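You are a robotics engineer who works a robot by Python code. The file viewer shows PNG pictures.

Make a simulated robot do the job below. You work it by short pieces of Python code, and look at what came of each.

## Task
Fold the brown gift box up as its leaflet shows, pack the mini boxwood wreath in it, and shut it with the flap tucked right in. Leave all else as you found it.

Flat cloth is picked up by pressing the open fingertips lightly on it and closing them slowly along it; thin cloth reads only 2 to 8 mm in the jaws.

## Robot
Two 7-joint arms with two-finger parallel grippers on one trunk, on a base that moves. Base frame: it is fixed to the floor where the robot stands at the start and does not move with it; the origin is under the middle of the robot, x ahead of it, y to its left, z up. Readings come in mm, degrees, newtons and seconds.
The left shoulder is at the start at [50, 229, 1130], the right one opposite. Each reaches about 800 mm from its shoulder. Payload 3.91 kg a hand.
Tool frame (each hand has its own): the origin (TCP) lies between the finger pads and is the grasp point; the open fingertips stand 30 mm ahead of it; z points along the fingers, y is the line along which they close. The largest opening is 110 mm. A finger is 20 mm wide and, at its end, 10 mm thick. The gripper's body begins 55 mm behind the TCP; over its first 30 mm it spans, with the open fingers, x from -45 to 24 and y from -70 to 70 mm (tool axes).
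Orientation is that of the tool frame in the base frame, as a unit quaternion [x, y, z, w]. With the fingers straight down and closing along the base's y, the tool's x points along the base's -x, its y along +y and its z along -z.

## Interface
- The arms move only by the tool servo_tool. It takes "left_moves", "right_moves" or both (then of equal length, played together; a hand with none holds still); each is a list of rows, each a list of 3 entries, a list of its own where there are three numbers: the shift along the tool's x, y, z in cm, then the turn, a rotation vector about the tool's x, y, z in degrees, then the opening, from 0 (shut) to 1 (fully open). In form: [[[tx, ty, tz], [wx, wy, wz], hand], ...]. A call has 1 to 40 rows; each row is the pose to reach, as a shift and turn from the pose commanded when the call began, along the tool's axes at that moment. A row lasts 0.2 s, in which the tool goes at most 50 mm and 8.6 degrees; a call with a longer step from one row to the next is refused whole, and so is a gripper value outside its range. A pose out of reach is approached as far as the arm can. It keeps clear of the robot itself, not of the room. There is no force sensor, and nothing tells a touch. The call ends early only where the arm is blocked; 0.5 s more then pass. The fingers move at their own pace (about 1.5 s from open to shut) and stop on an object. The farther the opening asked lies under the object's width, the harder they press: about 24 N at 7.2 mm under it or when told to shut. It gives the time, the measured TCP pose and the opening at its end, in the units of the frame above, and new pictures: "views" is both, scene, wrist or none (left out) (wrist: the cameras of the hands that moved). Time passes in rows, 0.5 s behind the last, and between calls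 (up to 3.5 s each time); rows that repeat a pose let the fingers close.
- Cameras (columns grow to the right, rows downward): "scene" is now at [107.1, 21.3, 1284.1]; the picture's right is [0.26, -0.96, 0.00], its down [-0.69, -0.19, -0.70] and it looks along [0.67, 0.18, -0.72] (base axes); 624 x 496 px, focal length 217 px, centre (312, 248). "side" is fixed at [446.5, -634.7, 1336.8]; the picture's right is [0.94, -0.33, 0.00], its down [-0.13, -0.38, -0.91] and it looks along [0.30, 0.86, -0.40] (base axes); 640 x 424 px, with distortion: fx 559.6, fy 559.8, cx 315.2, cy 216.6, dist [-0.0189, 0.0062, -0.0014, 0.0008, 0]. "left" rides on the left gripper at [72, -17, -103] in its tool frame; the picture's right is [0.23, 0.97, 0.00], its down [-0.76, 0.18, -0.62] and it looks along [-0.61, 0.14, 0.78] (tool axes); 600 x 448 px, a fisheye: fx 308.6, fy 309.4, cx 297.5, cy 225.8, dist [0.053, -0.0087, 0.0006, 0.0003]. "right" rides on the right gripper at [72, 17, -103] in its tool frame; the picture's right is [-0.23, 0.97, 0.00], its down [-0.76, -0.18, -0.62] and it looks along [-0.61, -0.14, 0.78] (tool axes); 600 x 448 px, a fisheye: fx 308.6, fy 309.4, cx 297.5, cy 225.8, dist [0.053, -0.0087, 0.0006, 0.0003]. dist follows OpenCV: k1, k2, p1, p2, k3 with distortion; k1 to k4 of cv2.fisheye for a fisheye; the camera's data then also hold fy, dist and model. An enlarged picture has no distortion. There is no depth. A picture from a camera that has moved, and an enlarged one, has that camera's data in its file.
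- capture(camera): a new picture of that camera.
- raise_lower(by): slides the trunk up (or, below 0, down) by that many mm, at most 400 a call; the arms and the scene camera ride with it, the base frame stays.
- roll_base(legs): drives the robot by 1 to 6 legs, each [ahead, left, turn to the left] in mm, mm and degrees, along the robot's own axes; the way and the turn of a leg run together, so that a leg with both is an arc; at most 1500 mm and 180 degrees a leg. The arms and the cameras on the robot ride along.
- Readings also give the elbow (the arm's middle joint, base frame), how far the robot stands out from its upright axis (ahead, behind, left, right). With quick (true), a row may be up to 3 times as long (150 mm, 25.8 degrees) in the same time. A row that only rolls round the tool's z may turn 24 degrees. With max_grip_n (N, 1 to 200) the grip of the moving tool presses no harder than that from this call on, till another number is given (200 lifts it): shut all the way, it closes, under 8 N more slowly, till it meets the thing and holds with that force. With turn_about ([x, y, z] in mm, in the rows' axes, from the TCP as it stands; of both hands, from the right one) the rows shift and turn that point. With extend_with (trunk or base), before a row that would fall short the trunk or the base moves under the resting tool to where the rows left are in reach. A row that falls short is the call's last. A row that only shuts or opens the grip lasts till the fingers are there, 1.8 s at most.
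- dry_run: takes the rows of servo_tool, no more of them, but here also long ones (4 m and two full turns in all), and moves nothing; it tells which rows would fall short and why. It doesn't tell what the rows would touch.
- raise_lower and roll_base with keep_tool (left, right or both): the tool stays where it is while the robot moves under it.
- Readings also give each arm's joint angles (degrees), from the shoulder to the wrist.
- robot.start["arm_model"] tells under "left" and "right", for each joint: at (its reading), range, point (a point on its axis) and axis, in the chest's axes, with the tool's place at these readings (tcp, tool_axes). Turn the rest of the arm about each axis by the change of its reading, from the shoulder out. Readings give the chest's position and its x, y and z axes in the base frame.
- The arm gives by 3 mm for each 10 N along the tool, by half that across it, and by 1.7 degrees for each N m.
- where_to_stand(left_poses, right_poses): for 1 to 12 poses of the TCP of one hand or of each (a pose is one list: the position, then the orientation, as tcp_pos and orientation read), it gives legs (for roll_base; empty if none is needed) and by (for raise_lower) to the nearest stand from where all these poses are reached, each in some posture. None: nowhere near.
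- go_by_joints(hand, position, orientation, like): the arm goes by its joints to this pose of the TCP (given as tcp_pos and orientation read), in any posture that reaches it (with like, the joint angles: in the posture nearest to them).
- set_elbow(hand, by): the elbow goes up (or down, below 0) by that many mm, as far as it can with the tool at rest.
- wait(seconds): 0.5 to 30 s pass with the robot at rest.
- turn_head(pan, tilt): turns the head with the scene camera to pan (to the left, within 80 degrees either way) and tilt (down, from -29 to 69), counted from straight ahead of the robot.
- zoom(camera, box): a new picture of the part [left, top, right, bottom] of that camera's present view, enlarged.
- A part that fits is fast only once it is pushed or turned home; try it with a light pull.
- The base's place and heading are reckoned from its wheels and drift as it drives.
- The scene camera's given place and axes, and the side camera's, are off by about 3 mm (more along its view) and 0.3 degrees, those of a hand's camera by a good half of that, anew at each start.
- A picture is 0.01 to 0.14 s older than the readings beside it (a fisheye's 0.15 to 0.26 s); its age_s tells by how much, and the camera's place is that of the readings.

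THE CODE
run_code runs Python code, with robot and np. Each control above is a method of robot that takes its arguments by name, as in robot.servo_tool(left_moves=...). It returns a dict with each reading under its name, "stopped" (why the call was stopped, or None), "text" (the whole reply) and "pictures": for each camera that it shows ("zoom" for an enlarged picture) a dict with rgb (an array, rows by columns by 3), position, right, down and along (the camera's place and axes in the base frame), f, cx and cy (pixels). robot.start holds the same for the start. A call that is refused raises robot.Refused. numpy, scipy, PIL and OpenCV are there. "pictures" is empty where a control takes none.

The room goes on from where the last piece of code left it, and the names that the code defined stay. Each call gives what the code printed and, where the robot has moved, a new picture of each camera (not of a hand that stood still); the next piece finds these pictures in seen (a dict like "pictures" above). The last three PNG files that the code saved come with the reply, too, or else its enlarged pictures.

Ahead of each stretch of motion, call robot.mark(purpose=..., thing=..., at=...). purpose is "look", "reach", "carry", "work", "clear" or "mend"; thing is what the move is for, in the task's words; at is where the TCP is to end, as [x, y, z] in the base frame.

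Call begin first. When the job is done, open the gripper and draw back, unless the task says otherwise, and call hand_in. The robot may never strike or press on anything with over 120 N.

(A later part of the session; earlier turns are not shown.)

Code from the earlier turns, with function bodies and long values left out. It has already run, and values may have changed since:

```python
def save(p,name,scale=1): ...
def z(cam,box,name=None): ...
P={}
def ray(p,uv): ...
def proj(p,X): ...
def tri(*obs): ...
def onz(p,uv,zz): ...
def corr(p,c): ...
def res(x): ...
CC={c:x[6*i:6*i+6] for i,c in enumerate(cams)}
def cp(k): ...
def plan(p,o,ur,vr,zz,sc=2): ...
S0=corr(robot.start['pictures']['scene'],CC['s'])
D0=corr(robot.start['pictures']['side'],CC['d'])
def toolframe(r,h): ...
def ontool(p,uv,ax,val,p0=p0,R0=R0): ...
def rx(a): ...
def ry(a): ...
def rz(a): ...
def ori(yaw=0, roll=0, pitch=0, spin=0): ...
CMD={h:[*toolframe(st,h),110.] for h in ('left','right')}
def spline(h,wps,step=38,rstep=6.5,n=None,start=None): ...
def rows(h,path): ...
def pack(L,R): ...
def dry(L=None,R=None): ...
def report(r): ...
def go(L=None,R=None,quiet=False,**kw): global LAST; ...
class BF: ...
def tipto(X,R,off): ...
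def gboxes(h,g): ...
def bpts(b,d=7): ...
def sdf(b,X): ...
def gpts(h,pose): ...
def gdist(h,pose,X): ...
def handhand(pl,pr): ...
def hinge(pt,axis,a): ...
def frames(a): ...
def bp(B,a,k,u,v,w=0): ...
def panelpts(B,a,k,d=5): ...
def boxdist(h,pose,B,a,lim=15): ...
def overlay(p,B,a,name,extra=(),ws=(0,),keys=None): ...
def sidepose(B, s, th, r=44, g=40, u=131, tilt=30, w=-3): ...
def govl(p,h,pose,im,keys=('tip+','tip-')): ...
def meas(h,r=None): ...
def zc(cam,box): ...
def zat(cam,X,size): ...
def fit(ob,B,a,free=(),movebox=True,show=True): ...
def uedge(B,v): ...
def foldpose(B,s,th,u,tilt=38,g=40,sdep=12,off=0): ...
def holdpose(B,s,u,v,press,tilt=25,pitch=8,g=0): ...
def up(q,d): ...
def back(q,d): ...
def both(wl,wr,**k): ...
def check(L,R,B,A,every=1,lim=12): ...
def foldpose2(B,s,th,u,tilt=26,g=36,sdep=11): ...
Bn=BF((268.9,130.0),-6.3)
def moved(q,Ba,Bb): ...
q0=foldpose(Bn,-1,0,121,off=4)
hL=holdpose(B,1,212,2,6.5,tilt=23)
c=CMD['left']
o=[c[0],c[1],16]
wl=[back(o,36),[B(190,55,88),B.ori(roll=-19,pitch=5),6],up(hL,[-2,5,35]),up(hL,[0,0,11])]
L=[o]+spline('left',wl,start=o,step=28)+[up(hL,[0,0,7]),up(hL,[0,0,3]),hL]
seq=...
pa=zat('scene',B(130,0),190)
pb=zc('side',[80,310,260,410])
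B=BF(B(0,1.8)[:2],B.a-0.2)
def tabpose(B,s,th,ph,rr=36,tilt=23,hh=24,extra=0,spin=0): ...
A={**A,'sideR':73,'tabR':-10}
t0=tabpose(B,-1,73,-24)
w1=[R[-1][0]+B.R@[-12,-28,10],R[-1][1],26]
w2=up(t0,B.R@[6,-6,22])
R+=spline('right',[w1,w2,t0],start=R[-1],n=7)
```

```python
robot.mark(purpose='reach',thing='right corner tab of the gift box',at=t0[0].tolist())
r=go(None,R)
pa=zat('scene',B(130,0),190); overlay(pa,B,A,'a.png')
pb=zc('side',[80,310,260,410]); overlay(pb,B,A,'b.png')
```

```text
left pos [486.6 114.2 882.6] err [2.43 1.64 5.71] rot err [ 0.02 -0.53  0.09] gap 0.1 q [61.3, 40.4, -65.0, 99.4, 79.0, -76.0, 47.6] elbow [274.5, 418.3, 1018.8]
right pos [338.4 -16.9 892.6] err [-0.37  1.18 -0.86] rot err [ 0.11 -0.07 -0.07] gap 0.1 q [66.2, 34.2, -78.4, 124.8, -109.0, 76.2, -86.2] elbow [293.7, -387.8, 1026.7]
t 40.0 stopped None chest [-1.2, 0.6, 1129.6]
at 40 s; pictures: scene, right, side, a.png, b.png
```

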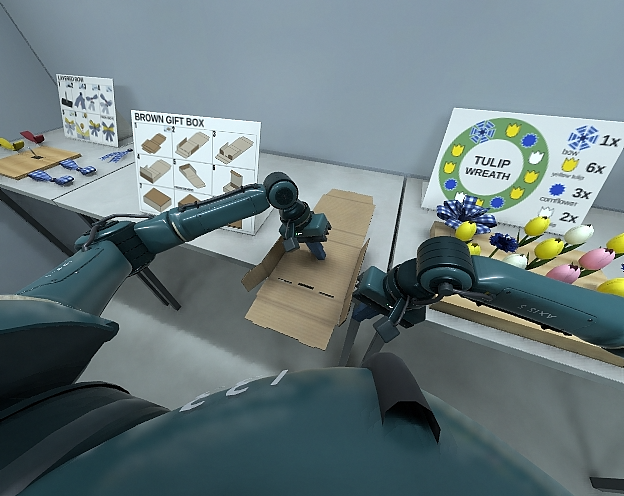

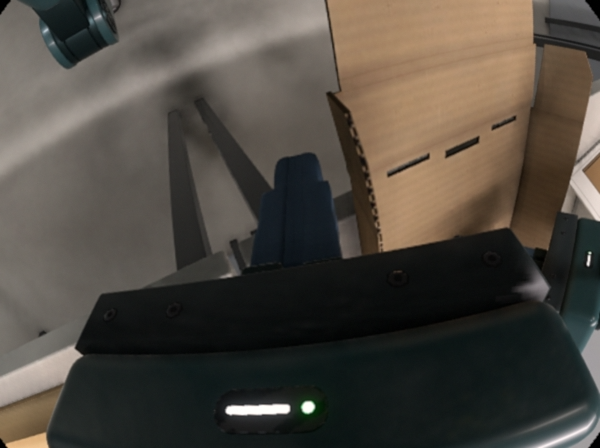

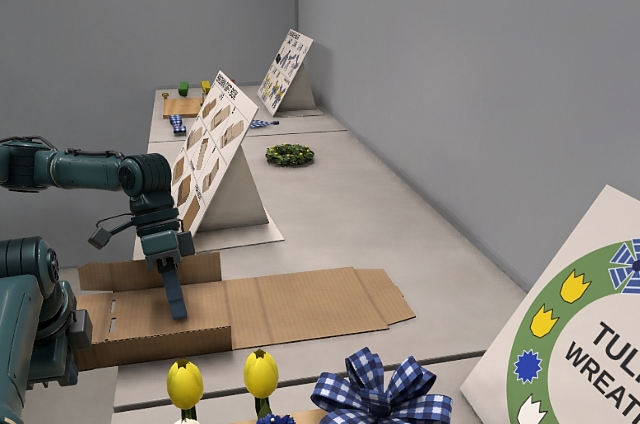

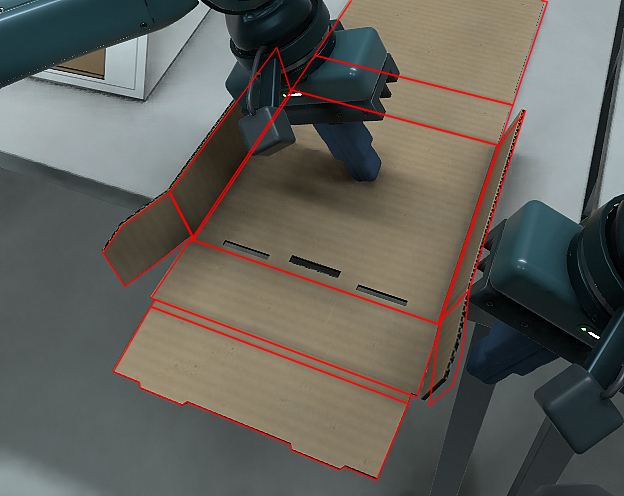

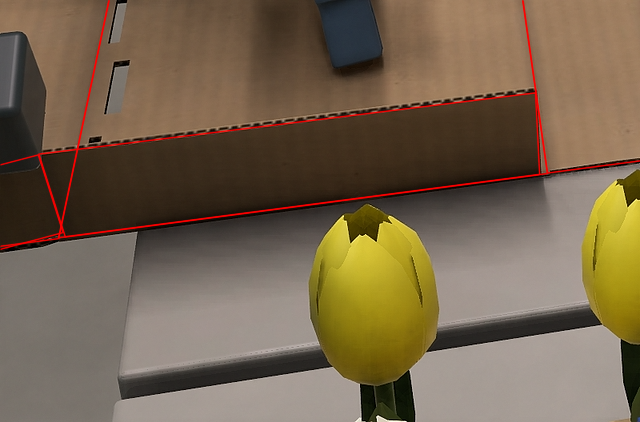

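```python
seq=[(-8,73,23),(8,74,22),(26,76,20),(44,77,19),(62,77,19),(80,76,19),(98,73,19),(115,70,20),(131,67,22),(145,65,24),(156,64,25),(160,64,25)]
R=[tabpose(B,-1,th,ph,tilt=t) for ph,th,t in seq]
print(min(handhand(CMD['left'],q) for q in R))
robot.mark(purpose='work',thing='right corner tab of the gift box',at=R[-1][0].tolist())
r=go(None,R)
pa=zat('scene',B(130,-50),120); overlay(pa,B,{**A,'sideR':64,'tabR':160},'a.png')
pb=zc('side',[80,310,260,410]); overlay(pb,B,{**A,'sideR':64,'tabR':160},'b.png')
pr=robot.capture(camera='right')['pictures']['right']; overlay(pr,B,{**A,'sideR':64,'tabR':160},'c.png',keys=['base','sideR','tabR'])
```

```text
(35.5, 'body', 'rail')
left pos [486.4 114.1 882.6] err [2.23 1.54 5.71] rot err [ 0.02 -0.53  0.09] gap 0.1 q [61.3, 40.4, -65.0, 99.4, 79.0, -76.0, 47.6] elbow [274.5, 418.3, 1018.8]
right pos [400.7  19.  910.5] err [ 0.78 -0.21 -0.05] rot err [ 0.23 -0.08 -0.09] gap 0.1 q [69.2, 26.2, -75.4, 109.7, -104.6, 75.6, -94.0] elbow [317.6, -348.7, 1034.5]
t 42.8 stopped None chest [-1.2, 0.6, 1129.6]
at 43 s; pictures: scene, right, side, a.png, b.png, c.png
```

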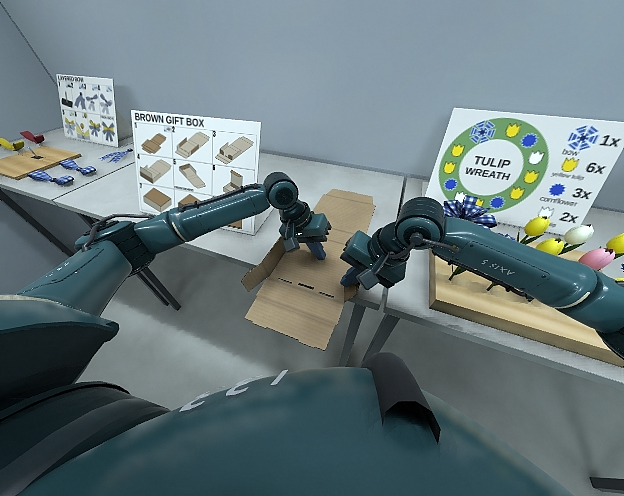

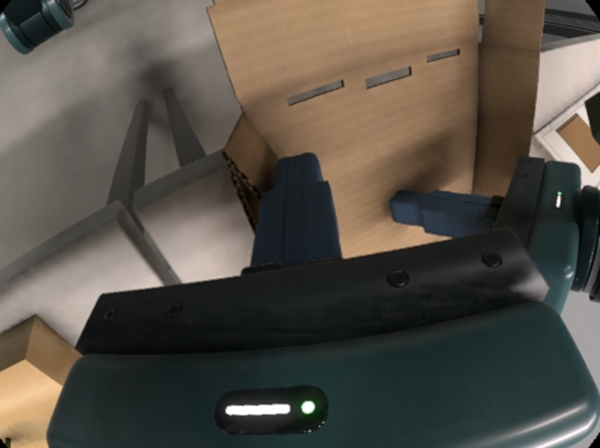

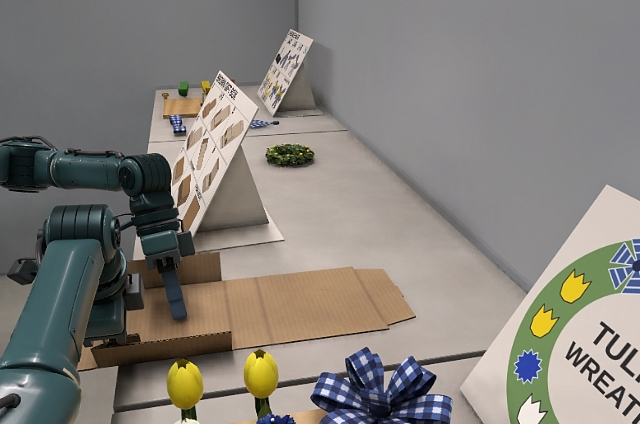

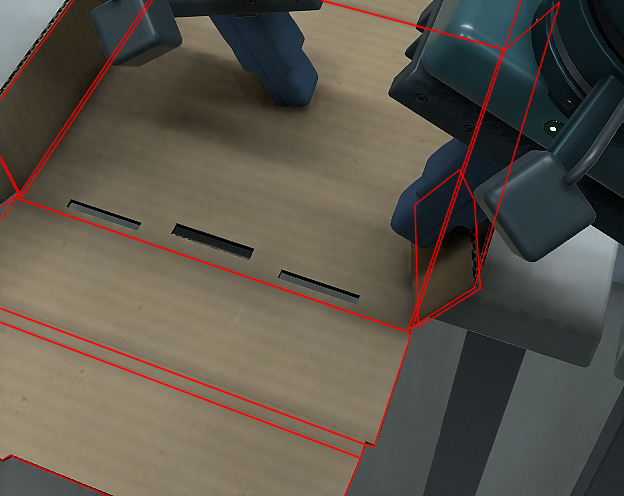

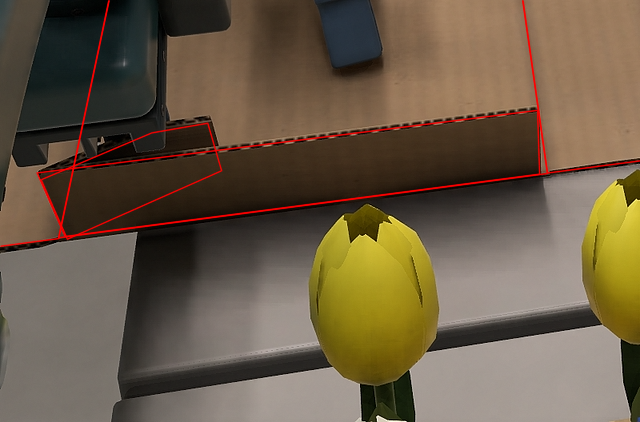

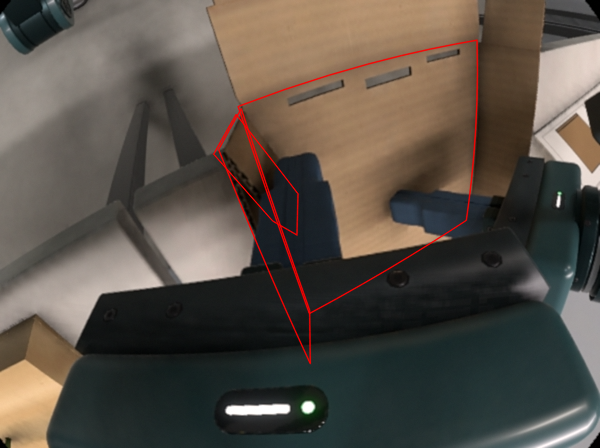

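```python
def fpose(B,u,w,pitch,g,v=40,ref='Fo',tilt=0):
    # left hand closing along u; ref: Fo far finger's outer tip edge, Fp its pad edge, Np near finger's pad edge
    R=B.ori(roll=-tilt,pitch=pitch,spin=-90)
    off={'Fo':[0,g/2+8.5,28.5],'Fp':[0,g/2,29.5],'Np':[0,-g/2,29.5],'C':[0,0,29.5]}[ref]
    return [tipto(B(u,v,w),R,off),R,g]
for sh in (70,100):
    Bt=BF(B(sh,0)[:2],B.a)
    hR=holdpose(Bt,-1,245,-22,6,tilt=20,pitch=8)
    keys=[fpose(Bt,10,-15,38,20),fpose(Bt,70,70,40,30),fpose(Bt,106,42,45,45,ref='Np'),fpose(Bt,106,25,20,45,ref='Np'),fpose(Bt,114,12,0,9,ref='C')]
    print(sh,[handhand(k,hR) for k in keys],boxdist('right',hR,Bt,{'sideR':85}))
    L=[up(CMD['left'],[0,60,80])]+keys; R=[up(CMD['right'],[0,-20,60]),up(hR,[0,0,50])]+[hR]*4
    dry(L,R)
```

```text
70 [(150.9, 'rail', 'cam'), (84.9, 'tip+', 'cam'), (40.1, 'fin+', 'cam'), (19.0, 'block', 'cam'), (6.2, 'block', 'cam')] {'base': (-3.8, 'tip-'), 'sideR': (3.0, 'rail')}
left hand would fall short: row 2, 3 (row 2: joint 4 at its end (1 is at the shoulder); short by 28.0 mm and 15.0 degrees; another posture of the arm reaches the last pose; with extend_with the robot looks for a place from which the rows are in reach)
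100 [(150.9, 'rail', 'cam'), (84.9, 'tip+', 'cam'), (40.1, 'fin+', 'cam'), (19.0, 'block', 'cam'), (6.2, 'block', 'cam')] {'base': (-3.8, 'tip-'), 'sideR': (3.0, 'rail')}
every row is in reach
at 43 s; pictures: scene, side
```

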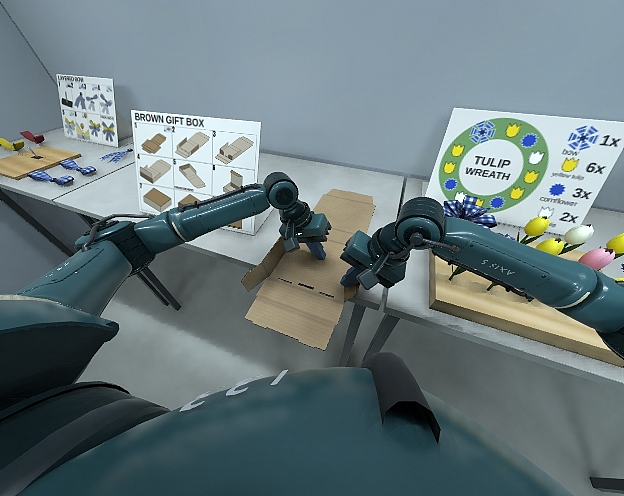

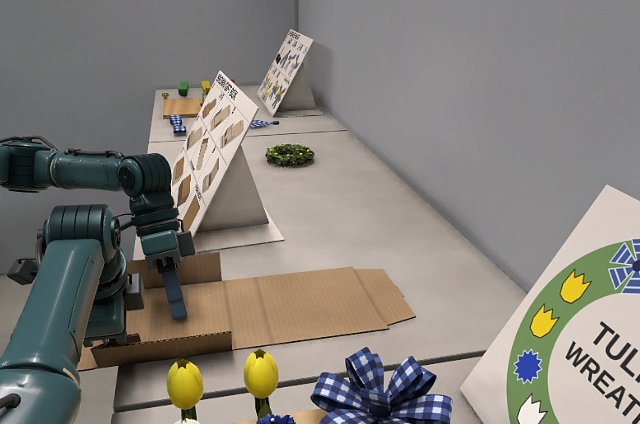

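```python
Bn=BF(B(100,2)[:2],-6.3)
A={'sideL':77,'tabL':-27,'sideR':73,'tabR':79}
def holdpose(B,s,u,v,press,tilt=25,pitch=8,g=0,spin=0):
    R=B.ori(roll=-s*tilt,pitch=pitch,spin=spin)
    C=np.array([[x,y*(g/2+8),29] for x in (-8,8) for y in (-1,1)]); c=C[np.argmin((C@R.T)[:,2])]
    return [tipto(B(u,v,-press),R,c),R,g]
hR=holdpose(Bn,-1,243,-14,7,tilt=19,pitch=8,spin=20)
print(boxdist('right',hR,Bn,{'sideR':88}),handhand(fpose(Bn,114,12,0,9,v=50,ref='C'),hR),handhand(fpose(Bn,130,12,0,60,v=50,ref='C'),hR))
R=[tabpose(B,-1,th,ph,tilt=t,hh=hh) for ph,th,t,hh in [(152,65,24,24),(135,68,22,26),(114,71,20,29),(93,73,19,34),(76,73,19,44)]]
wait_r=[B(185,-70,105),hR[1],0]
R+=spline('right',[up(R[-1],[0,-3,30]),wait_r],start=R[-1],step=26)
Rp=B.ori(roll=-13); pp=bp(B,A,'sideL',142,96.5+52,-1.5)
c=CMD['left']
L=[c]*4+spline('left',[up(c,[-3,4,35]),[B(175,72,95),B.ori(roll=-16,pitch=3),24],back([pp,Rp,26],38),[pp,Rp,26]],step=26)
check(L,R,B,A,2); dry(L,R)
robot.mark(purpose='reach',thing='left side wall of the gift box',at=pp.tolist())
r=go(L+[[pp,Rp,0]],R)
pa=zat('scene',B(130,0),190); overlay(pa,B,A,'a.png')
```

```text
{'base': (-4.9, 'tip-'), 'sideR': (6.0, 'rail')} (9.7, 'body', 'body') (4.3, 'body', 'body')
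0 (35.4, 'body', 'rail') L {'base': (-3.2, 'tip+')} R {'sideR': (6.2, 'fin-')}
2 (41.8, 'body', 'rail') L {'base': (-3.2, 'tip+')} R {'tabR': (-3.4, 'tip-')}
4 (54.7, 'cam', 'rail') L {'base': (0.1, 'tip+')} R {'tabR': (2.2, 'tip+')}
6 (60.5, 'cam', 'rail') L {} R {}
8 (60.9, 'body', 'rail') L {} R {}
10 (75.9, 'body', 'body') L {'sideL': (10.8, 'tip+')} R {}
12 (92.0, 'body', 'rail') L {'sideL': (10.4, 'tip-')} R {}
14 (89.4, 'body', 'rail') L {'sideL': (11.5, 'fin+')} R {}
every row is in reach
left pos [423.3 223.1 901.7] err [ 0.87 -0.12 -0.27] rot err [ 0.11 -0.05  0.04] gap 2.3 q [62.4, 56.6, -63.8, 110.0, 86.3, -88.7, 43.2] elbow [218.3, 480.5, 1054.0]
right pos [445.1  40.5 958.8] err [ 0.12 -0.8   1.  ] rot err [-0.07 -0.2   0.09] gap 0.1 q [79.7, 17.9, -77.4, 101.0, -105.3, 81.8, -111.4] elbow [346.1, -305.8, 1080.0]
t 47.0 stopped None chest [-0.1, 0.4, 1131.9]
at 47 s; pictures: scene, right, left, side, a.png
```

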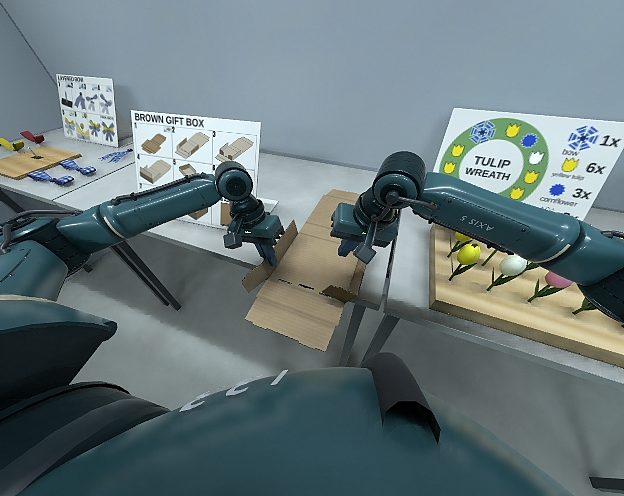

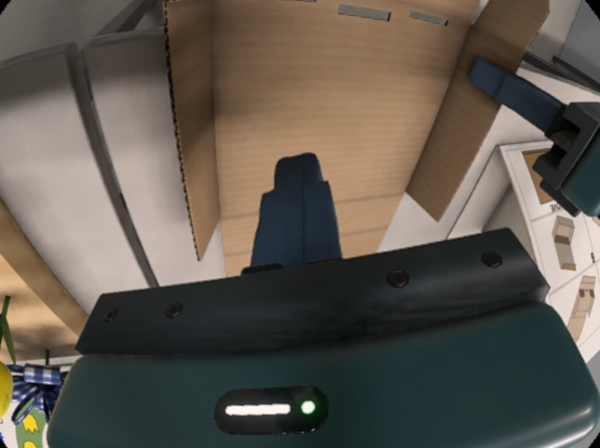

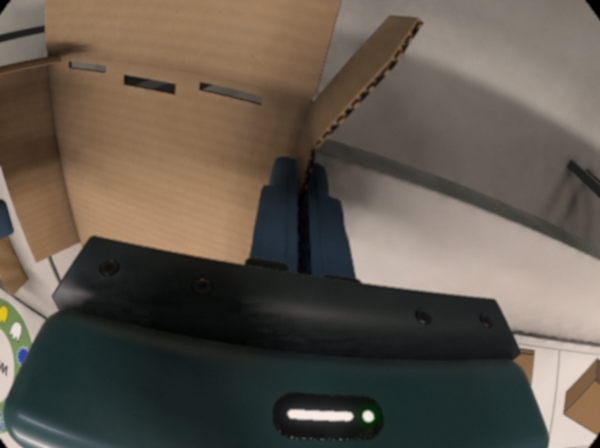

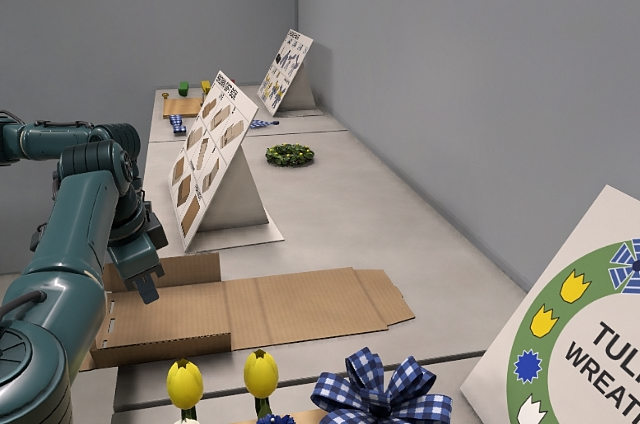

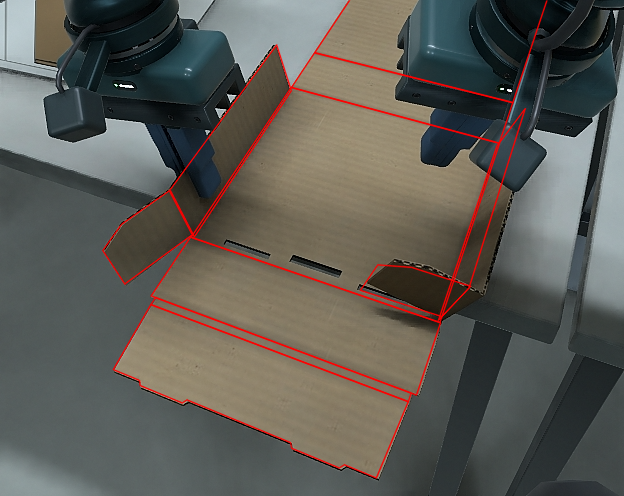

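```python
pa=zat('scene',B(130,-80,20),70); save(pa,'a.png')
pb=zc('side',[80,300,250,400]); save(pb,'b.png')
```

```text
at 47 s; pictures: a.png, b.png
```

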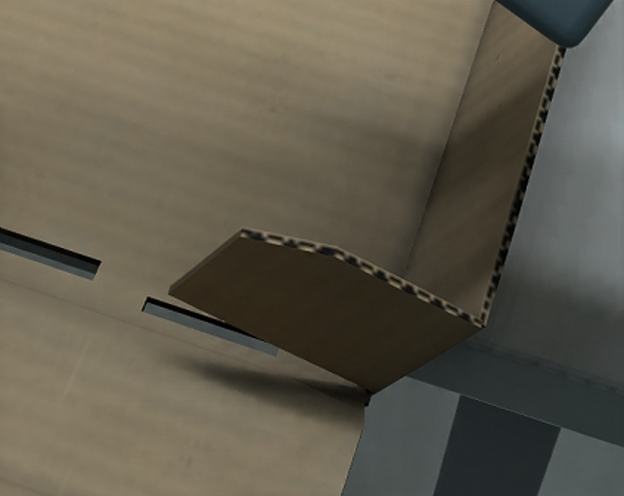

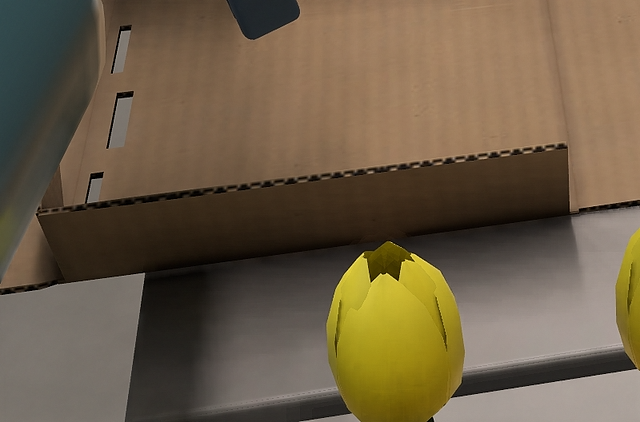

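```python
ob=[(pa,(484,326),('sideR',113.5,-147.3,-1.5)),(pa,(169,294),('tabR',54,-99.5,-3)),(pa,(238,236),('tabR',54,-137,-3)),(pa,(333,250),('tabR',73.4,-146.6,-1.5)),
(pb,(567,143),('sideR',290,-147.3,0)),(pb,(567,150),('sideR',290,-147.3,-3)),(pb,(38,212),('sideR',113.5,-147.3,-1.5))]
_,A2=fit(ob,B,A,['sideR','tabR'],False)
overlay(pa,B,A2,'a.png'); overlay(pb,B,A2,'b.png')
```

```text
B [269.1  131.79 852.8 ] -6.5 {'sideL': 77.0, 'tabL': -27.0, 'sideR': 63.3, 'tabR': 83.1} res mm [-1.  -0.1 -0.6 -0.3  0.2 -0.1 -0.1  0.4  0.6  0.1  0.9  0.3  0.7  0.5]
at 47 s; pictures: a.png, b.png
```

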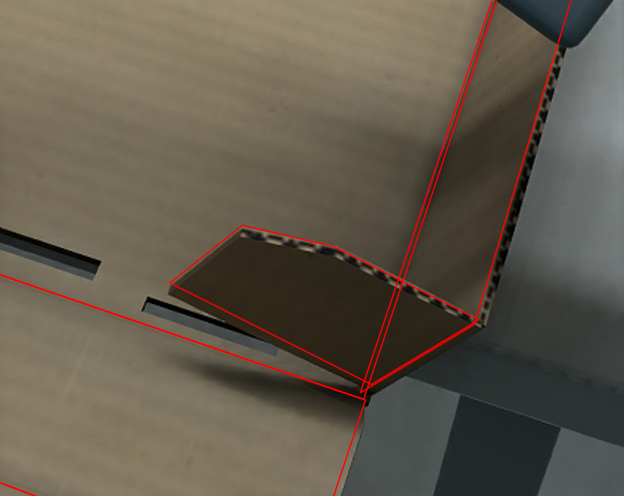

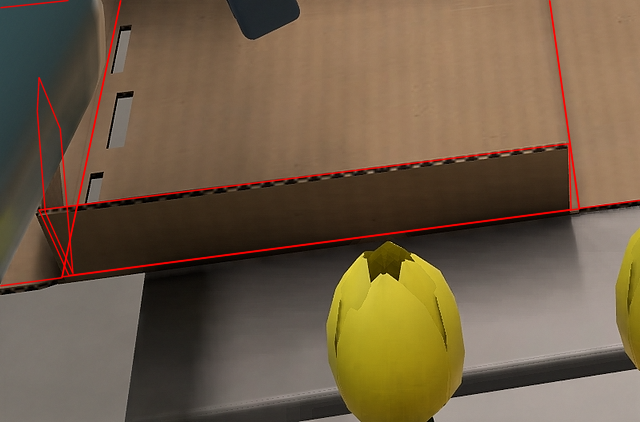

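```python
A=dict(A2)
Sn=corr(robot.capture(camera='scene')['pictures']['scene'],CC['s'])
print(tri((S0,(468,254)),(D0,(185,384))),tri((S0,(463,233)),(D0,(260,373))))
print('bow',tri((corr(P['g1'],CC['d']),(0,0)),(S0,(0,0)))[1], tri((D0,(380,408)),(Sn,(465,213))))
ql=moved(CMD['left'],B,Bn)
def nudge(B,s,th,u,R,r=34):
    k='sideL' if s>0 else 'sideR'; X=bp(B,{k:th},k,u,s*(96.5+r),-3); n=bp(B,{k:th},k,u,s*(96.5+r),-4)-X
    return [tipto(X+n*10,R,[0,0,29.5]),R,0]
Rn=Bn.ori(roll=19,pitch=8,spin=8)
n0=nudge(Bn,-1,55,205,Rn)
R=spline('right',[[Bn(170,-120,100),Rn,0],back(n0,30),n0],step=26)
L=spline('left',[ql],n=len(R)-3)
check(L,R,Bn,A,2); dry(L,R)
for th in (63,75,88): print(boxdist('right',nudge(Bn,-1,th,205,Rn),Bn,{**A,'sideR':th}))
print(n0[0], {k:(X[:,1].min().round(),X[:,2].min().round()) for k,X in gpts('right',n0).items()})
```

```text
(array([ 469.17, -192.91,  972.47]), [0.1, 0.1]) (array([ 540.53, -198.3 ,  969.4 ]), [1.7, 1.7])
bow [104.0, 104.0] (array([ 656.85, -240.94,  938.17]), [7.4, 7.4])
0 (92.6, 'body', 'rail') L {} R {}
2 (114.3, 'body', 'rail') L {'sideL': (9.8, 'fin+'), 'tabL': (-3.0, 'tip+')} R {}
4 (139.2, 'body', 'rail') L {'sideL': (-1.6, 'fin+'), 'tabL': (10.7, 'fin+')} R {}
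6 (162.3, 'body', 'rail') L {'sideL': (-1.5, 'fin+')} R {'sideR': (6.4, 'tip+')}
8 (151.4, 'body', 'body') L {'sideL': (-1.5, 'fin+')} R {'sideR': (1.0, 'tip+')}
every row is in reach
{'sideR': (-3.1, 'tip+')}
{'sideR': (-0.8, 'tip+')}
{'sideR': (0.3, 'tip+')}
[553.56 -33.71 900.18] {'tip+': (np.float64(-33.0), np.float64(871.0)), 'fin+': (np.float64(-47.0), np.float64(895.0)), 'car+': (np.float64(-56.0), np.float64(936.0)), 'tip-': (np.float64(-43.0), np.float64(868.0)), 'fin-': (np.float64(-61.0), np.float64(891.0)), 'car-': (np.float64(-78.0), np.float64(929.0)), 'rail': (np.float64(-117.0), np.float64(929.0)), 'body': (np.float64(-139.0), np.float64(949.0)), 'block': (np.float64(-100.0), np.float64(958.0)), 'cam': (np.float64(-81.0), np.float64(960.0)), 'brk': (np.float64(-72.0), np.float64(1002.0)), 'wrist': (np.float64(-152.0), np.float64(992.0))}
at 47 s; pictures: scene, side
```

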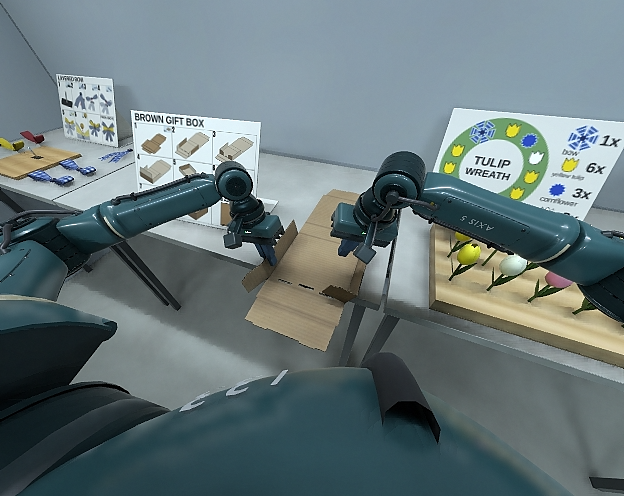

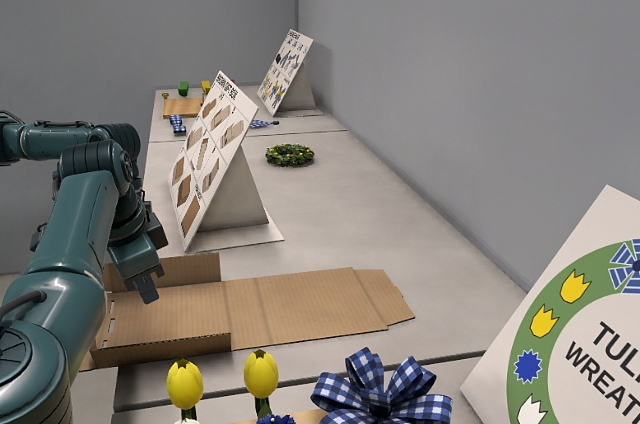

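```python
Rn=B.ori(roll=19,pitch=6,spin=8)
n0=nudge(B,-1,54,172,Rn,r=36)
R=spline('right',[[B(176,-135,88),Rn,0],back(n0,14),n0],step=28)
R+=[nudge(B,-1,th,172,Rn,r=r_) for th,r_ in ((66,36),(79,36),(89,36),(82,38))]
R+=[up(nudge(B,-1,70,172,Rn,r=46),[0,0,0])]
check(None,R,B,A,1)
robot.mark(purpose='work',thing='right side wall of the gift box',at=R[-3][0].tolist())
r=go(None,R,quiet=True)
A['sideR']=73
R=spline('right',[up(CMD['right'],[8,-2,36]),[Bn(170,-75,112),hR[1],0],up(hR,[-6,-10,55]),up(hR,[0,0,12])],step=30)
L=[CMD['left']]+spline('left',[ql],n=len(R)-4)
R+=[up(hR,[0,0,7]),up(hR,[0,0,3]),hR]
print(min(handhand(L[min(i,len(L)-1)],q) for i,q in enumerate(R)),len(R))
robot.mark(purpose='carry',thing='brown gift box',at=ql[0].tolist())
r=go(L,R)
B=Bn
pa=zat('scene',B(130,0),170); overlay(pa,B,A,'a.png')
pb=zc('side',[90,230,350,400]); overlay(pb,B,A,'b.png')
```

```text
0 (99.8, 'body', 'rail') L  R {}
1 (125.9, 'body', 'rail') L  R {}
2 (146.9, 'body', 'rail') L  R {}
3 (154.8, 'body', 'rail') L  R {'sideR': (7.4, 'tip+')}
4 (154.1, 'body', 'body') L  R {'sideR': (2.9, 'tip+')}
5 (150.5, 'body', 'body') L  R {'sideR': (2.1, 'tip+')}
6 (145.6, 'body', 'body') L  R {'sideR': (-4.0, 'tip+')}
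7 (139.2, 'body', 'body') L  R {'sideR': (-2.9, 'tip+')}
8 (133.6, 'body', 'body') L  R {'sideR': (-5.0, 'tip-')}
9 (138.1, 'body', 'body') L  R {'sideR': (-4.7, 'tip-')}
10 (148.1, 'body', 'rail') L  R {'sideR': (-4.6, 'tip+')}
(45.9, 'body', 'body') 16
left pos [522.  214.6 901.5] err [ 0.3   0.18 -0.47] rot err [ 0.35  0.17 -0.19] gap 2.3 q [69.7, 42.0, -66.5, 83.7, 84.9, -91.2, 31.9] elbow [278.5, 423.5, 1054.1]
right pos [610.6  82.6 883.9] err [1.21 0.67 6.98] rot err [ 0.03 -0.21  0.21] gap 0.1 q [78.4, -6.8, -78.3, 38.9, -101.6, 69.2, -149.0] elbow [349.8, -170.2, 1071.8]
t 53.1 stopped None chest [-0.8, -1.2, 1129.2]
at 53 s; pictures: scene, right, left, side, a.png, b.png
```

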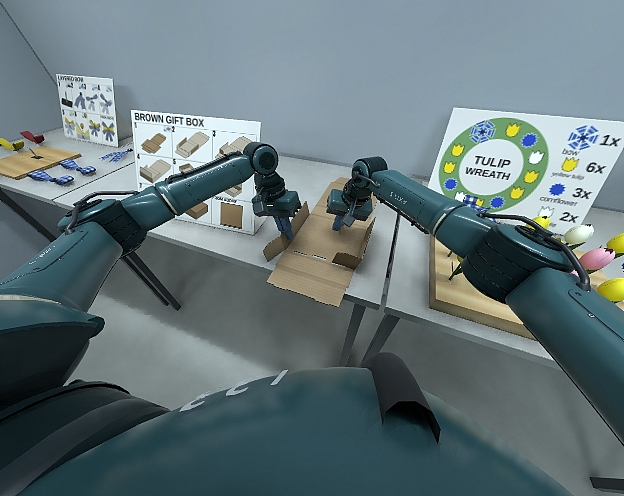

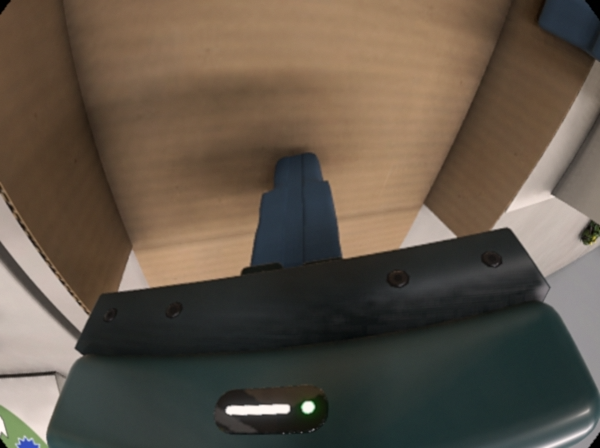

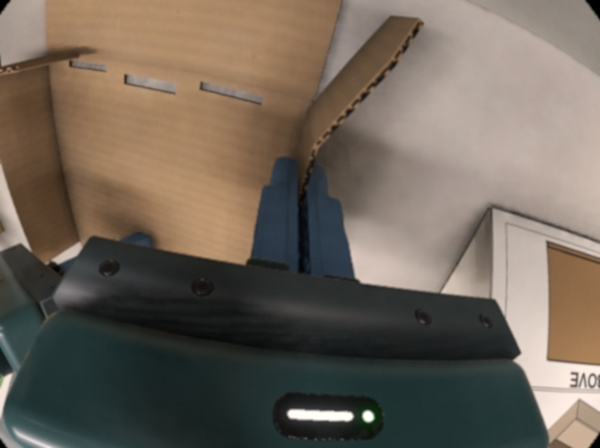

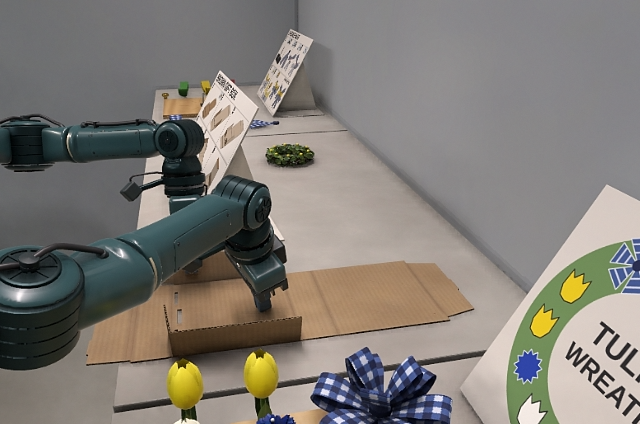

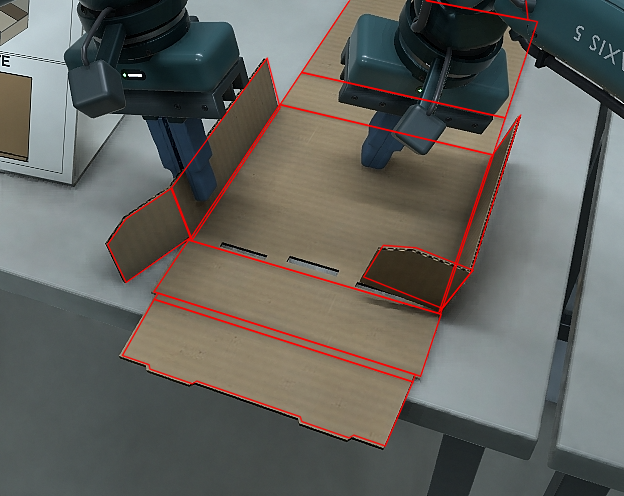

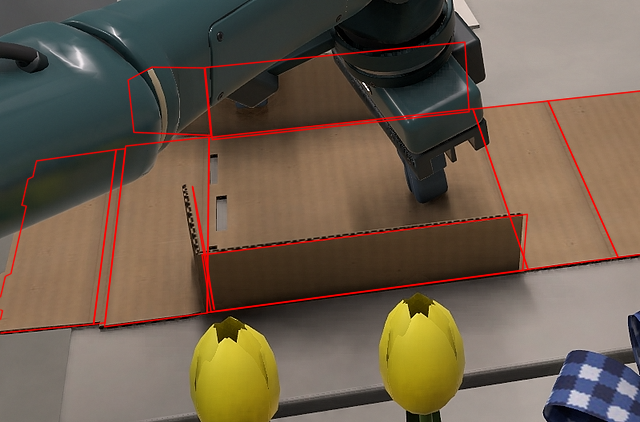

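```python
B=BF(B(-1.5,0)[:2],B.a)
def tabpose2(B,s,th,ph,g=None,rr=36,tilt=13,hh=24):
    ks,kt=('sideL','tabL') if s>0 else ('sideR','tabR'); a={ks:th,kt:ph}
    X=bp(B,a,kt,113.5-rr,s*(96.5+hh),-3); n=bp(B,a,kt,113.5-rr,s*(96.5+hh),-4)-X
    R=B.ori(roll=-s*tilt); nt=R.T@n
    c=X+n*(8*abs(nt[0])+3*abs(nt[1])+2)
    if g is None:
        W=bp(B,a,ks,150,s*(96.5+hh),-3); g=s*(W-c)@R[:,1]-5
    return [tipto(c,R,[0,-s*(g/2+5),29.5]),R,g]
t0=tabpose2(B,1,77,-44,g=44)
c=CMD['left']; o=[c[0],c[1],16]
L=[o]+spline('left',[[back(o,34)[0],c[1],22],[back(t0,36)[0]+B.R@[8,-4,0],t0[1],40],t0],start=o,step=26)
n1=len(L); check(L,None,B,A)
seq=[(-28,77,46),(-8,78,50),(12,80,52),(32,81,54),(52,81,56),(72,80,58),(92,79,56),(110,78,50),(126,78,42),(140,79,None),(150,79,None),(158,79,None),(158,79,None)]
L2=[tabpose2(B,1,th,ph,g) for ph,th,g in seq]
for q,(ph,th,g) in zip(L2,seq): print(ph,round(q[2],1),B.inv(q[0]),handhand(q,CMD['right']),boxdist('left',q,B,{**A,'sideL':th,'tabL':ph}))
dry(L+L2)
print(max(X[:,1].max() for X in gpts('left',t0).values()),max(X[:,0].max() for X in gpts('left',t0).values()))
```

```text
0 (47.9, 'rail', 'body') L {'sideL': (6.5, 'fin+')} R 
1 (49.8, 'rail', 'body') L {'sideL': (5.6, 'tip+')} R 
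2 (59.1, 'rail', 'body') L {'sideL': (6.8, 'tip+')} R 
3 (71.3, 'rail', 'body') L {'sideL': (7.8, 'tip-')} R 
4 (97.4, 'rail', 'body') L {'sideL': (11.2, 'tip-'), 'tabL': (11.5, 'tip-')} R 
5 (120.9, 'rail', 'body') L {} R 
6 (125.0, 'rail', 'body') L {} R 
7 (122.5, 'body', 'body') L {'tabL': (11.4, 'fin-')} R 
8 (120.2, 'body', 'body') L {'tabL': (7.7, 'fin-')} R 
-28 46 [ 86.36 160.81  38.56] (120.8, 'body', 'body') {'tabL': (0.2, 'fin-')}
-8 50 [ 78.91 149.6   41.37] (118.0, 'body', 'body') {'tabL': (-0.1, 'tip-')}
12 52 [ 76.6  137.93  43.83] (112.0, 'body', 'body') {'tabL': (0.3, 'fin-')}
32 54 [ 77.52 127.84  45.37] (104.9, 'body', 'body') {'tabL': (-0.3, 'tip-')}
52 56 [ 82.16 118.11  46.84] (95.5, 'body', 'body') {'tabL': (0.6, 'tip-')}
72 58 [ 90.93 110.38  48.53] (84.1, 'body', 'body') {'tabL': (0.4, 'tip-')}
92 56 [103.16 104.16  50.32] (70.8, 'body', 'body') {'tabL': (0.1, 'tip-')}
110 50 [114.5  100.24  51.86] (59.9, 'body', 'body') {'tabL': (-0.5, 'tip-')}
126 42 [125.17  98.22  52.36] (51.1, 'rail', 'body') {'sideL': (9.5, 'tip+'), 'tabL': (0.5, 'tip-')}
140 28.0 [134.05  95.29  52.54] (42.8, 'rail', 'body') {'sideL': (-0.0, 'tip+'), 'tabL': (-1.0, 'tip-')}
150 23.2 [139.63  97.65  52.17] (41.1, 'rail', 'body') {'sideL': (-0.0, 'tip+'), 'tabL': (-0.2, 'tip-')}
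158 18.6 [143.4   99.95  51.8 ] (41.0, 'rail', 'body') {'sideL': (0.1, 'tip+'), 'tabL': (0.0, 'tip-')}
158 18.6 [143.4   99.95  51.8 ] (41.0, 'rail', 'body') {'sideL': (0.1, 'tip+'), 'tabL': (0.0, 'tip-')}
every row is in reach
381.4743504684418 536.9069735130149
at 53 s; pictures: scene, side
```

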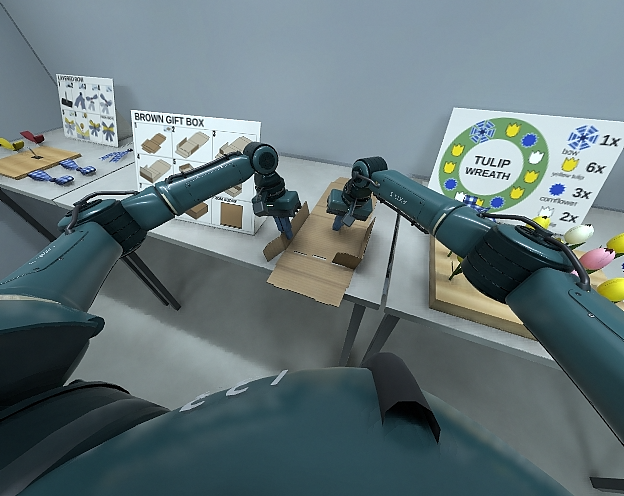

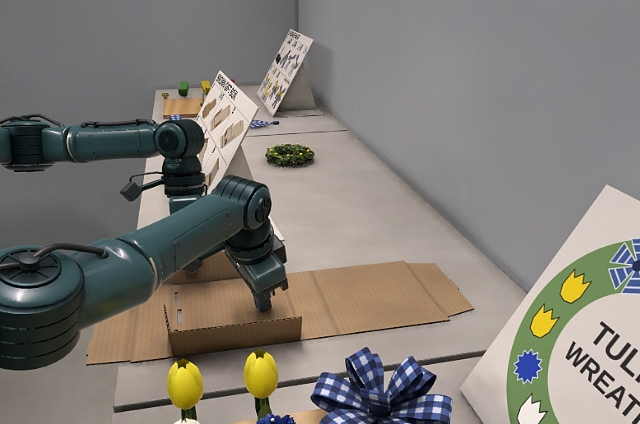

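```python
t0=tabpose2(B,1,77,-44,g=52)
L=[o]+spline('left',[[back(o,34)[0],c[1],26],[back(t0,36)[0]+B.R@[8,-4,0],t0[1],52],t0],start=o,step=26)
robot.mark(purpose='reach',thing='left corner tab of the gift box',at=t0[0].tolist())
go(L,quiet=True)
seq=[(-28,77,52),(-8,78,52),(12,80,52),(32,81,52),(52,81,52),(72,80,52),(92,79,52),(110,78,48),(126,78,38),(140,79,None),(150,79,None),(158,79,None),(158,79,None)]
L2=[tabpose2(B,1,th,ph,g) for ph,th,g in seq]
robot.mark(purpose='work',thing='left corner tab of the gift box',at=L2[-1][0].tolist())
r=go(L2)
A1={**A,'sideL':79,'tabL':158}
pa=zat('scene',B(130,60,20),100); overlay(pa,B,A1,'a.png')
pl_=robot.capture(camera='left')['pictures']['left']; overlay(pl_,B,A1,'b.png',keys=['base','sideL','tabL','tabR'])
```

```text
left pos [520.4 207.8 902.2] err [-0.3   1.56 -2.4 ] rot err [ 0.13  0.19 -0.07] gap 18.8 q [69.0, 41.4, -65.5, 84.6, 84.5, -91.5, 33.3] elbow [286.9, 417.2, 1049.4]
right pos [610.6  82.4 883.8] err [1.21 0.47 6.88] rot err [ 0.05 -0.32  0.2 ] gap 0.1 q [78.4, -6.8, -78.4, 38.9, -101.7, 69.0, -149.0] elbow [349.8, -170.2, 1071.8]
t 58.8 stopped None chest [-1.1, -1.2, 1129.7]
at 59 s; pictures: scene, left, side, a.png, b.png
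```

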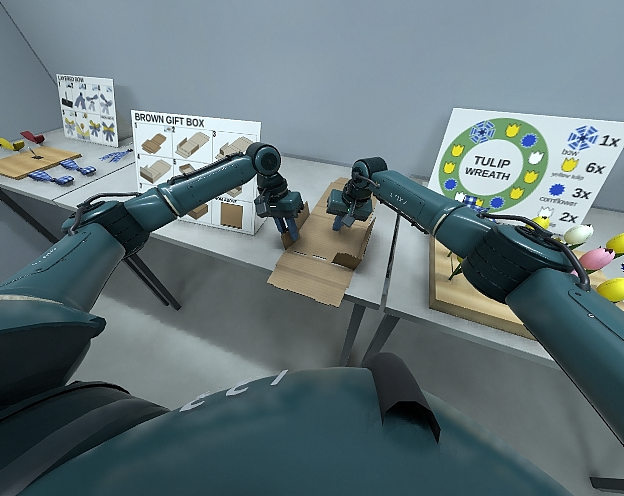

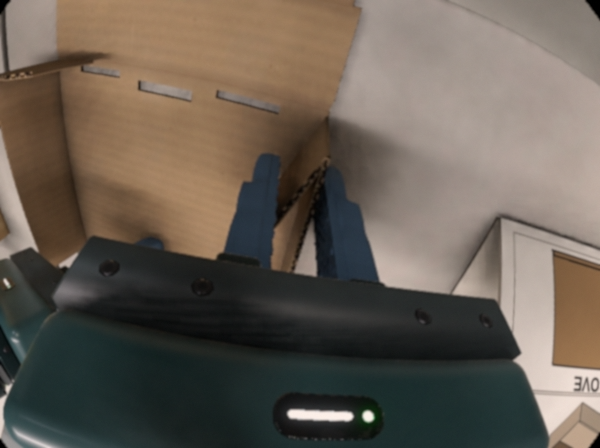

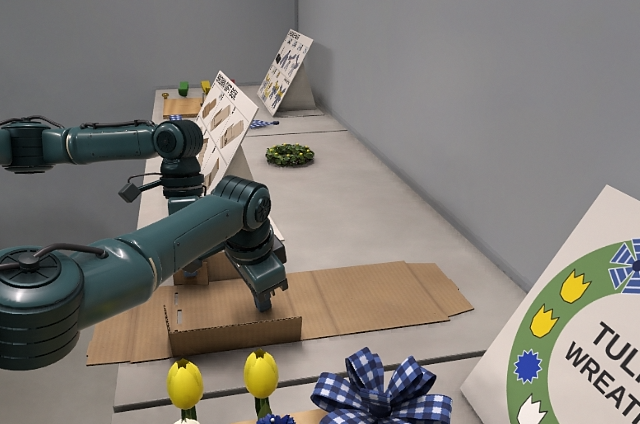

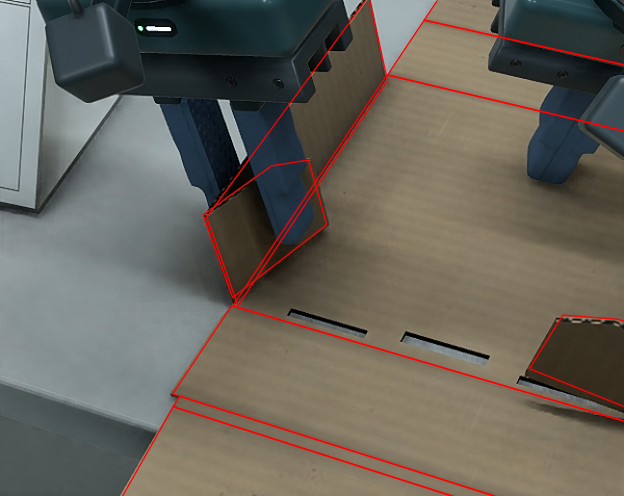

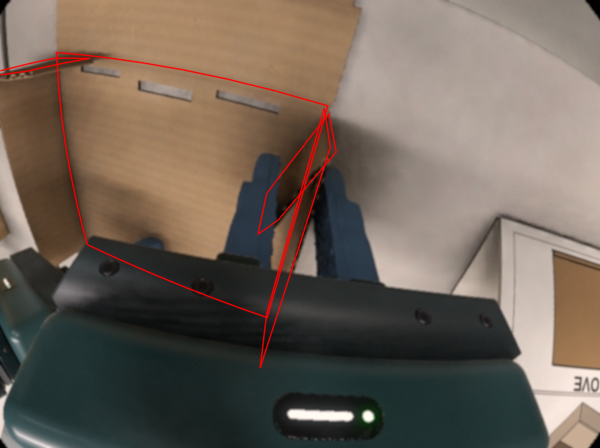

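```python
A={'sideL':77,'tabL':81,'sideR':73,'tabR':83}
VF=50; TF=7
def fcfg(cfg): return dict(zip(('front','rim','inner'),cfg))
def fpath(B,cfg,p,g,r=32,off=0,sdep=20):
    a=fcfg(cfg); R=B.ori(roll=-TF,pitch=p,spin=-90); tot=sum(cfg)
    if tot<=90-p:
        X=bp(B,a,'inner',-2.8,VF,-3)+sdep*R[:,2]-off*R[:,1]
        return [tipto(X,R,[0,g/2+10,27.5]),R,g]
    X=bp(B,a,'inner',50.3-r,VF,-3); n=bp(B,a,'inner',50.3-r,VF,-4)-X; nt=R.T@n
    cand=[np.array([0,g/2,29.5]),np.array([0,g/2+6,25.5])-4*nt]
    m=np.array([0,g/2+(4 if tot<180 else 0),29.5]); d=min(c@nt for c in cand)-m@nt
    return [tipto(X+n*(off-d),R,m),R,g]
def npad(B,q): return B.inv(q[0]+q[1]@[0,-q[2]/2,29.5])
S1=[((0,0,0),38,10),((7,0,0),38,10),((16,0,0),38,10),((27,1,0),38,10),((38,4,2),38,14),((49,8,5),38,22),((59,13,9),38,30),((68,18,13),38,36),((76,24,18),38,40),((82,32,24),38,40)]
for cfg,p,g in S1:
    q=fpath(B,cfg,p,g); print(cfg,B.inv(q[0]),'N',npad(B,q),boxdist('left',q,B,{**A,**fcfg(cfg)},8))
f0=fpath(B,(0,0,0),38,10,off=4)
c=CMD['left']
o1=[tabpose2(B,1,79,135,36,hh=27),tabpose2(B,1,78,112,48,hh=36)]
L=o1+spline('left',[up(o1[-1],[-6,0,28]),[B(50,85,95),B.ori(roll=-10,pitch=15,spin=-42),25],back(f0,40),f0],start=o1[-1],step=30,rstep=7.5)
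check(L,None,B,A,1); dry(L+[fpath(B,*s) for s in S1])
```

```text
(0, 0, 0) [-19.24  49.59  -6.3 ] N [ -5.02  46.39 -32.43] {'inner': (-0.4, 'tip+')}
(7, 0, 0) [-18.57  49.59   7.54] N [ -4.35  46.39 -18.59] {'inner': (-0.4, 'tip+')}
(16, 0, 0) [-15.25  49.59  25.04] N [-1.03 46.39 -1.09] {'inner': (-0.4, 'tip+')}
(27, 1, 0) [-7.09 49.59 46.32] N [ 7.13 46.39 20.19] {'inner': (-0.4, 'tip+')}
(38, 4, 2) [ 6.12 49.44 67.29] N [18.77 46.09 39.94] {'inner': (-0.4, 'tip+')}
(49, 8, 5) [20.77 51.71 83.58] N [30.26 48.05 53.78] {'inner': (-0.6, 'tip+')}
(59, 13, 9) [37.45 51.41 93.08] N [43.79 47.45 60.84] {'inner': (-0.6, 'tip+')}
(68, 18, 13) [55.52 51.18 96.78] N [59.49 47.   62.7 ] {'inner': (-0.3, 'tip+')}
(76, 24, 18) [74.17 51.03 95.11] N [76.57 46.7  59.82] {'inner': (-0.5, 'tip+')}
(82, 32, 24) [91.16 51.03 88.92] N [93.56 46.7  53.62] {'inner': (-0.8, 'tip+')}
0 (47.2, 'rail', 'body') L {'sideL': (5.1, 'tip+'), 'tabL': (9.1, 'fin+')} R 
1 (61.7, 'rail', 'body') L {'tabL': (-2.9, 'tip-')} R 
2 (63.2, 'rail', 'body') L {'sideL': (11.4, 'tip+'), 'tabL': (-4.0, 'tip-')} R 
3 (67.9, 'rail', 'body') L {'sideL': (11.4, 'tip+')} R 
4 (75.2, 'rail', 'body') L {} R 
5 (86.3, 'rail', 'body') L {} R 
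6 (93.1, 'block', 'body') L {} R 
7 (101.3, 'block', 'body') L {} R 
8 (108.3, 'tip-', 'cam') L {} R 
9 (113.1, 'tip-', 'cam') L {} R 
10 (118.6, 'tip-', 'cam') L {} R 
11 (126.0, 'tip-', 'cam') L {} R 
12 (133.7, 'tip+', 'cam') L {} R 
13 (139.0, 'tip+', 'cam') L {} R 
14 (146.0, 'tip+', 'cam') L {} R 
15 (154.7, 'tip+', 'cam') L {} R 
16 (164.1, 'tip+', 'cam') L {} R 
17 (170.9, 'rail', 'cam') L {} R 
18 (174.2, 'rail', 'cam') L {} R 
19 (167.3, 'rail', 'cam') L {'inner': (7.2, 'tip+')} R 
20 (155.3, 'rail', 'cam') L {'inner': (3.8, 'tip+')} R 
21 (151.5, 'rail', 'cam') L {'inner': (2.0, 'fin+')} R 
left hand would fall short: row 16, 17, 18, 19, 20, 21, 25, 26, 27 (row 16: joint 4 at its end (1 is at the shoulder); short by 5.0 mm and 2.0 degrees; another posture of the arm reaches the last pose; with extend_with the robot looks for a place from which the rows are in reach)
at 59 s; pictures: scene, side
```

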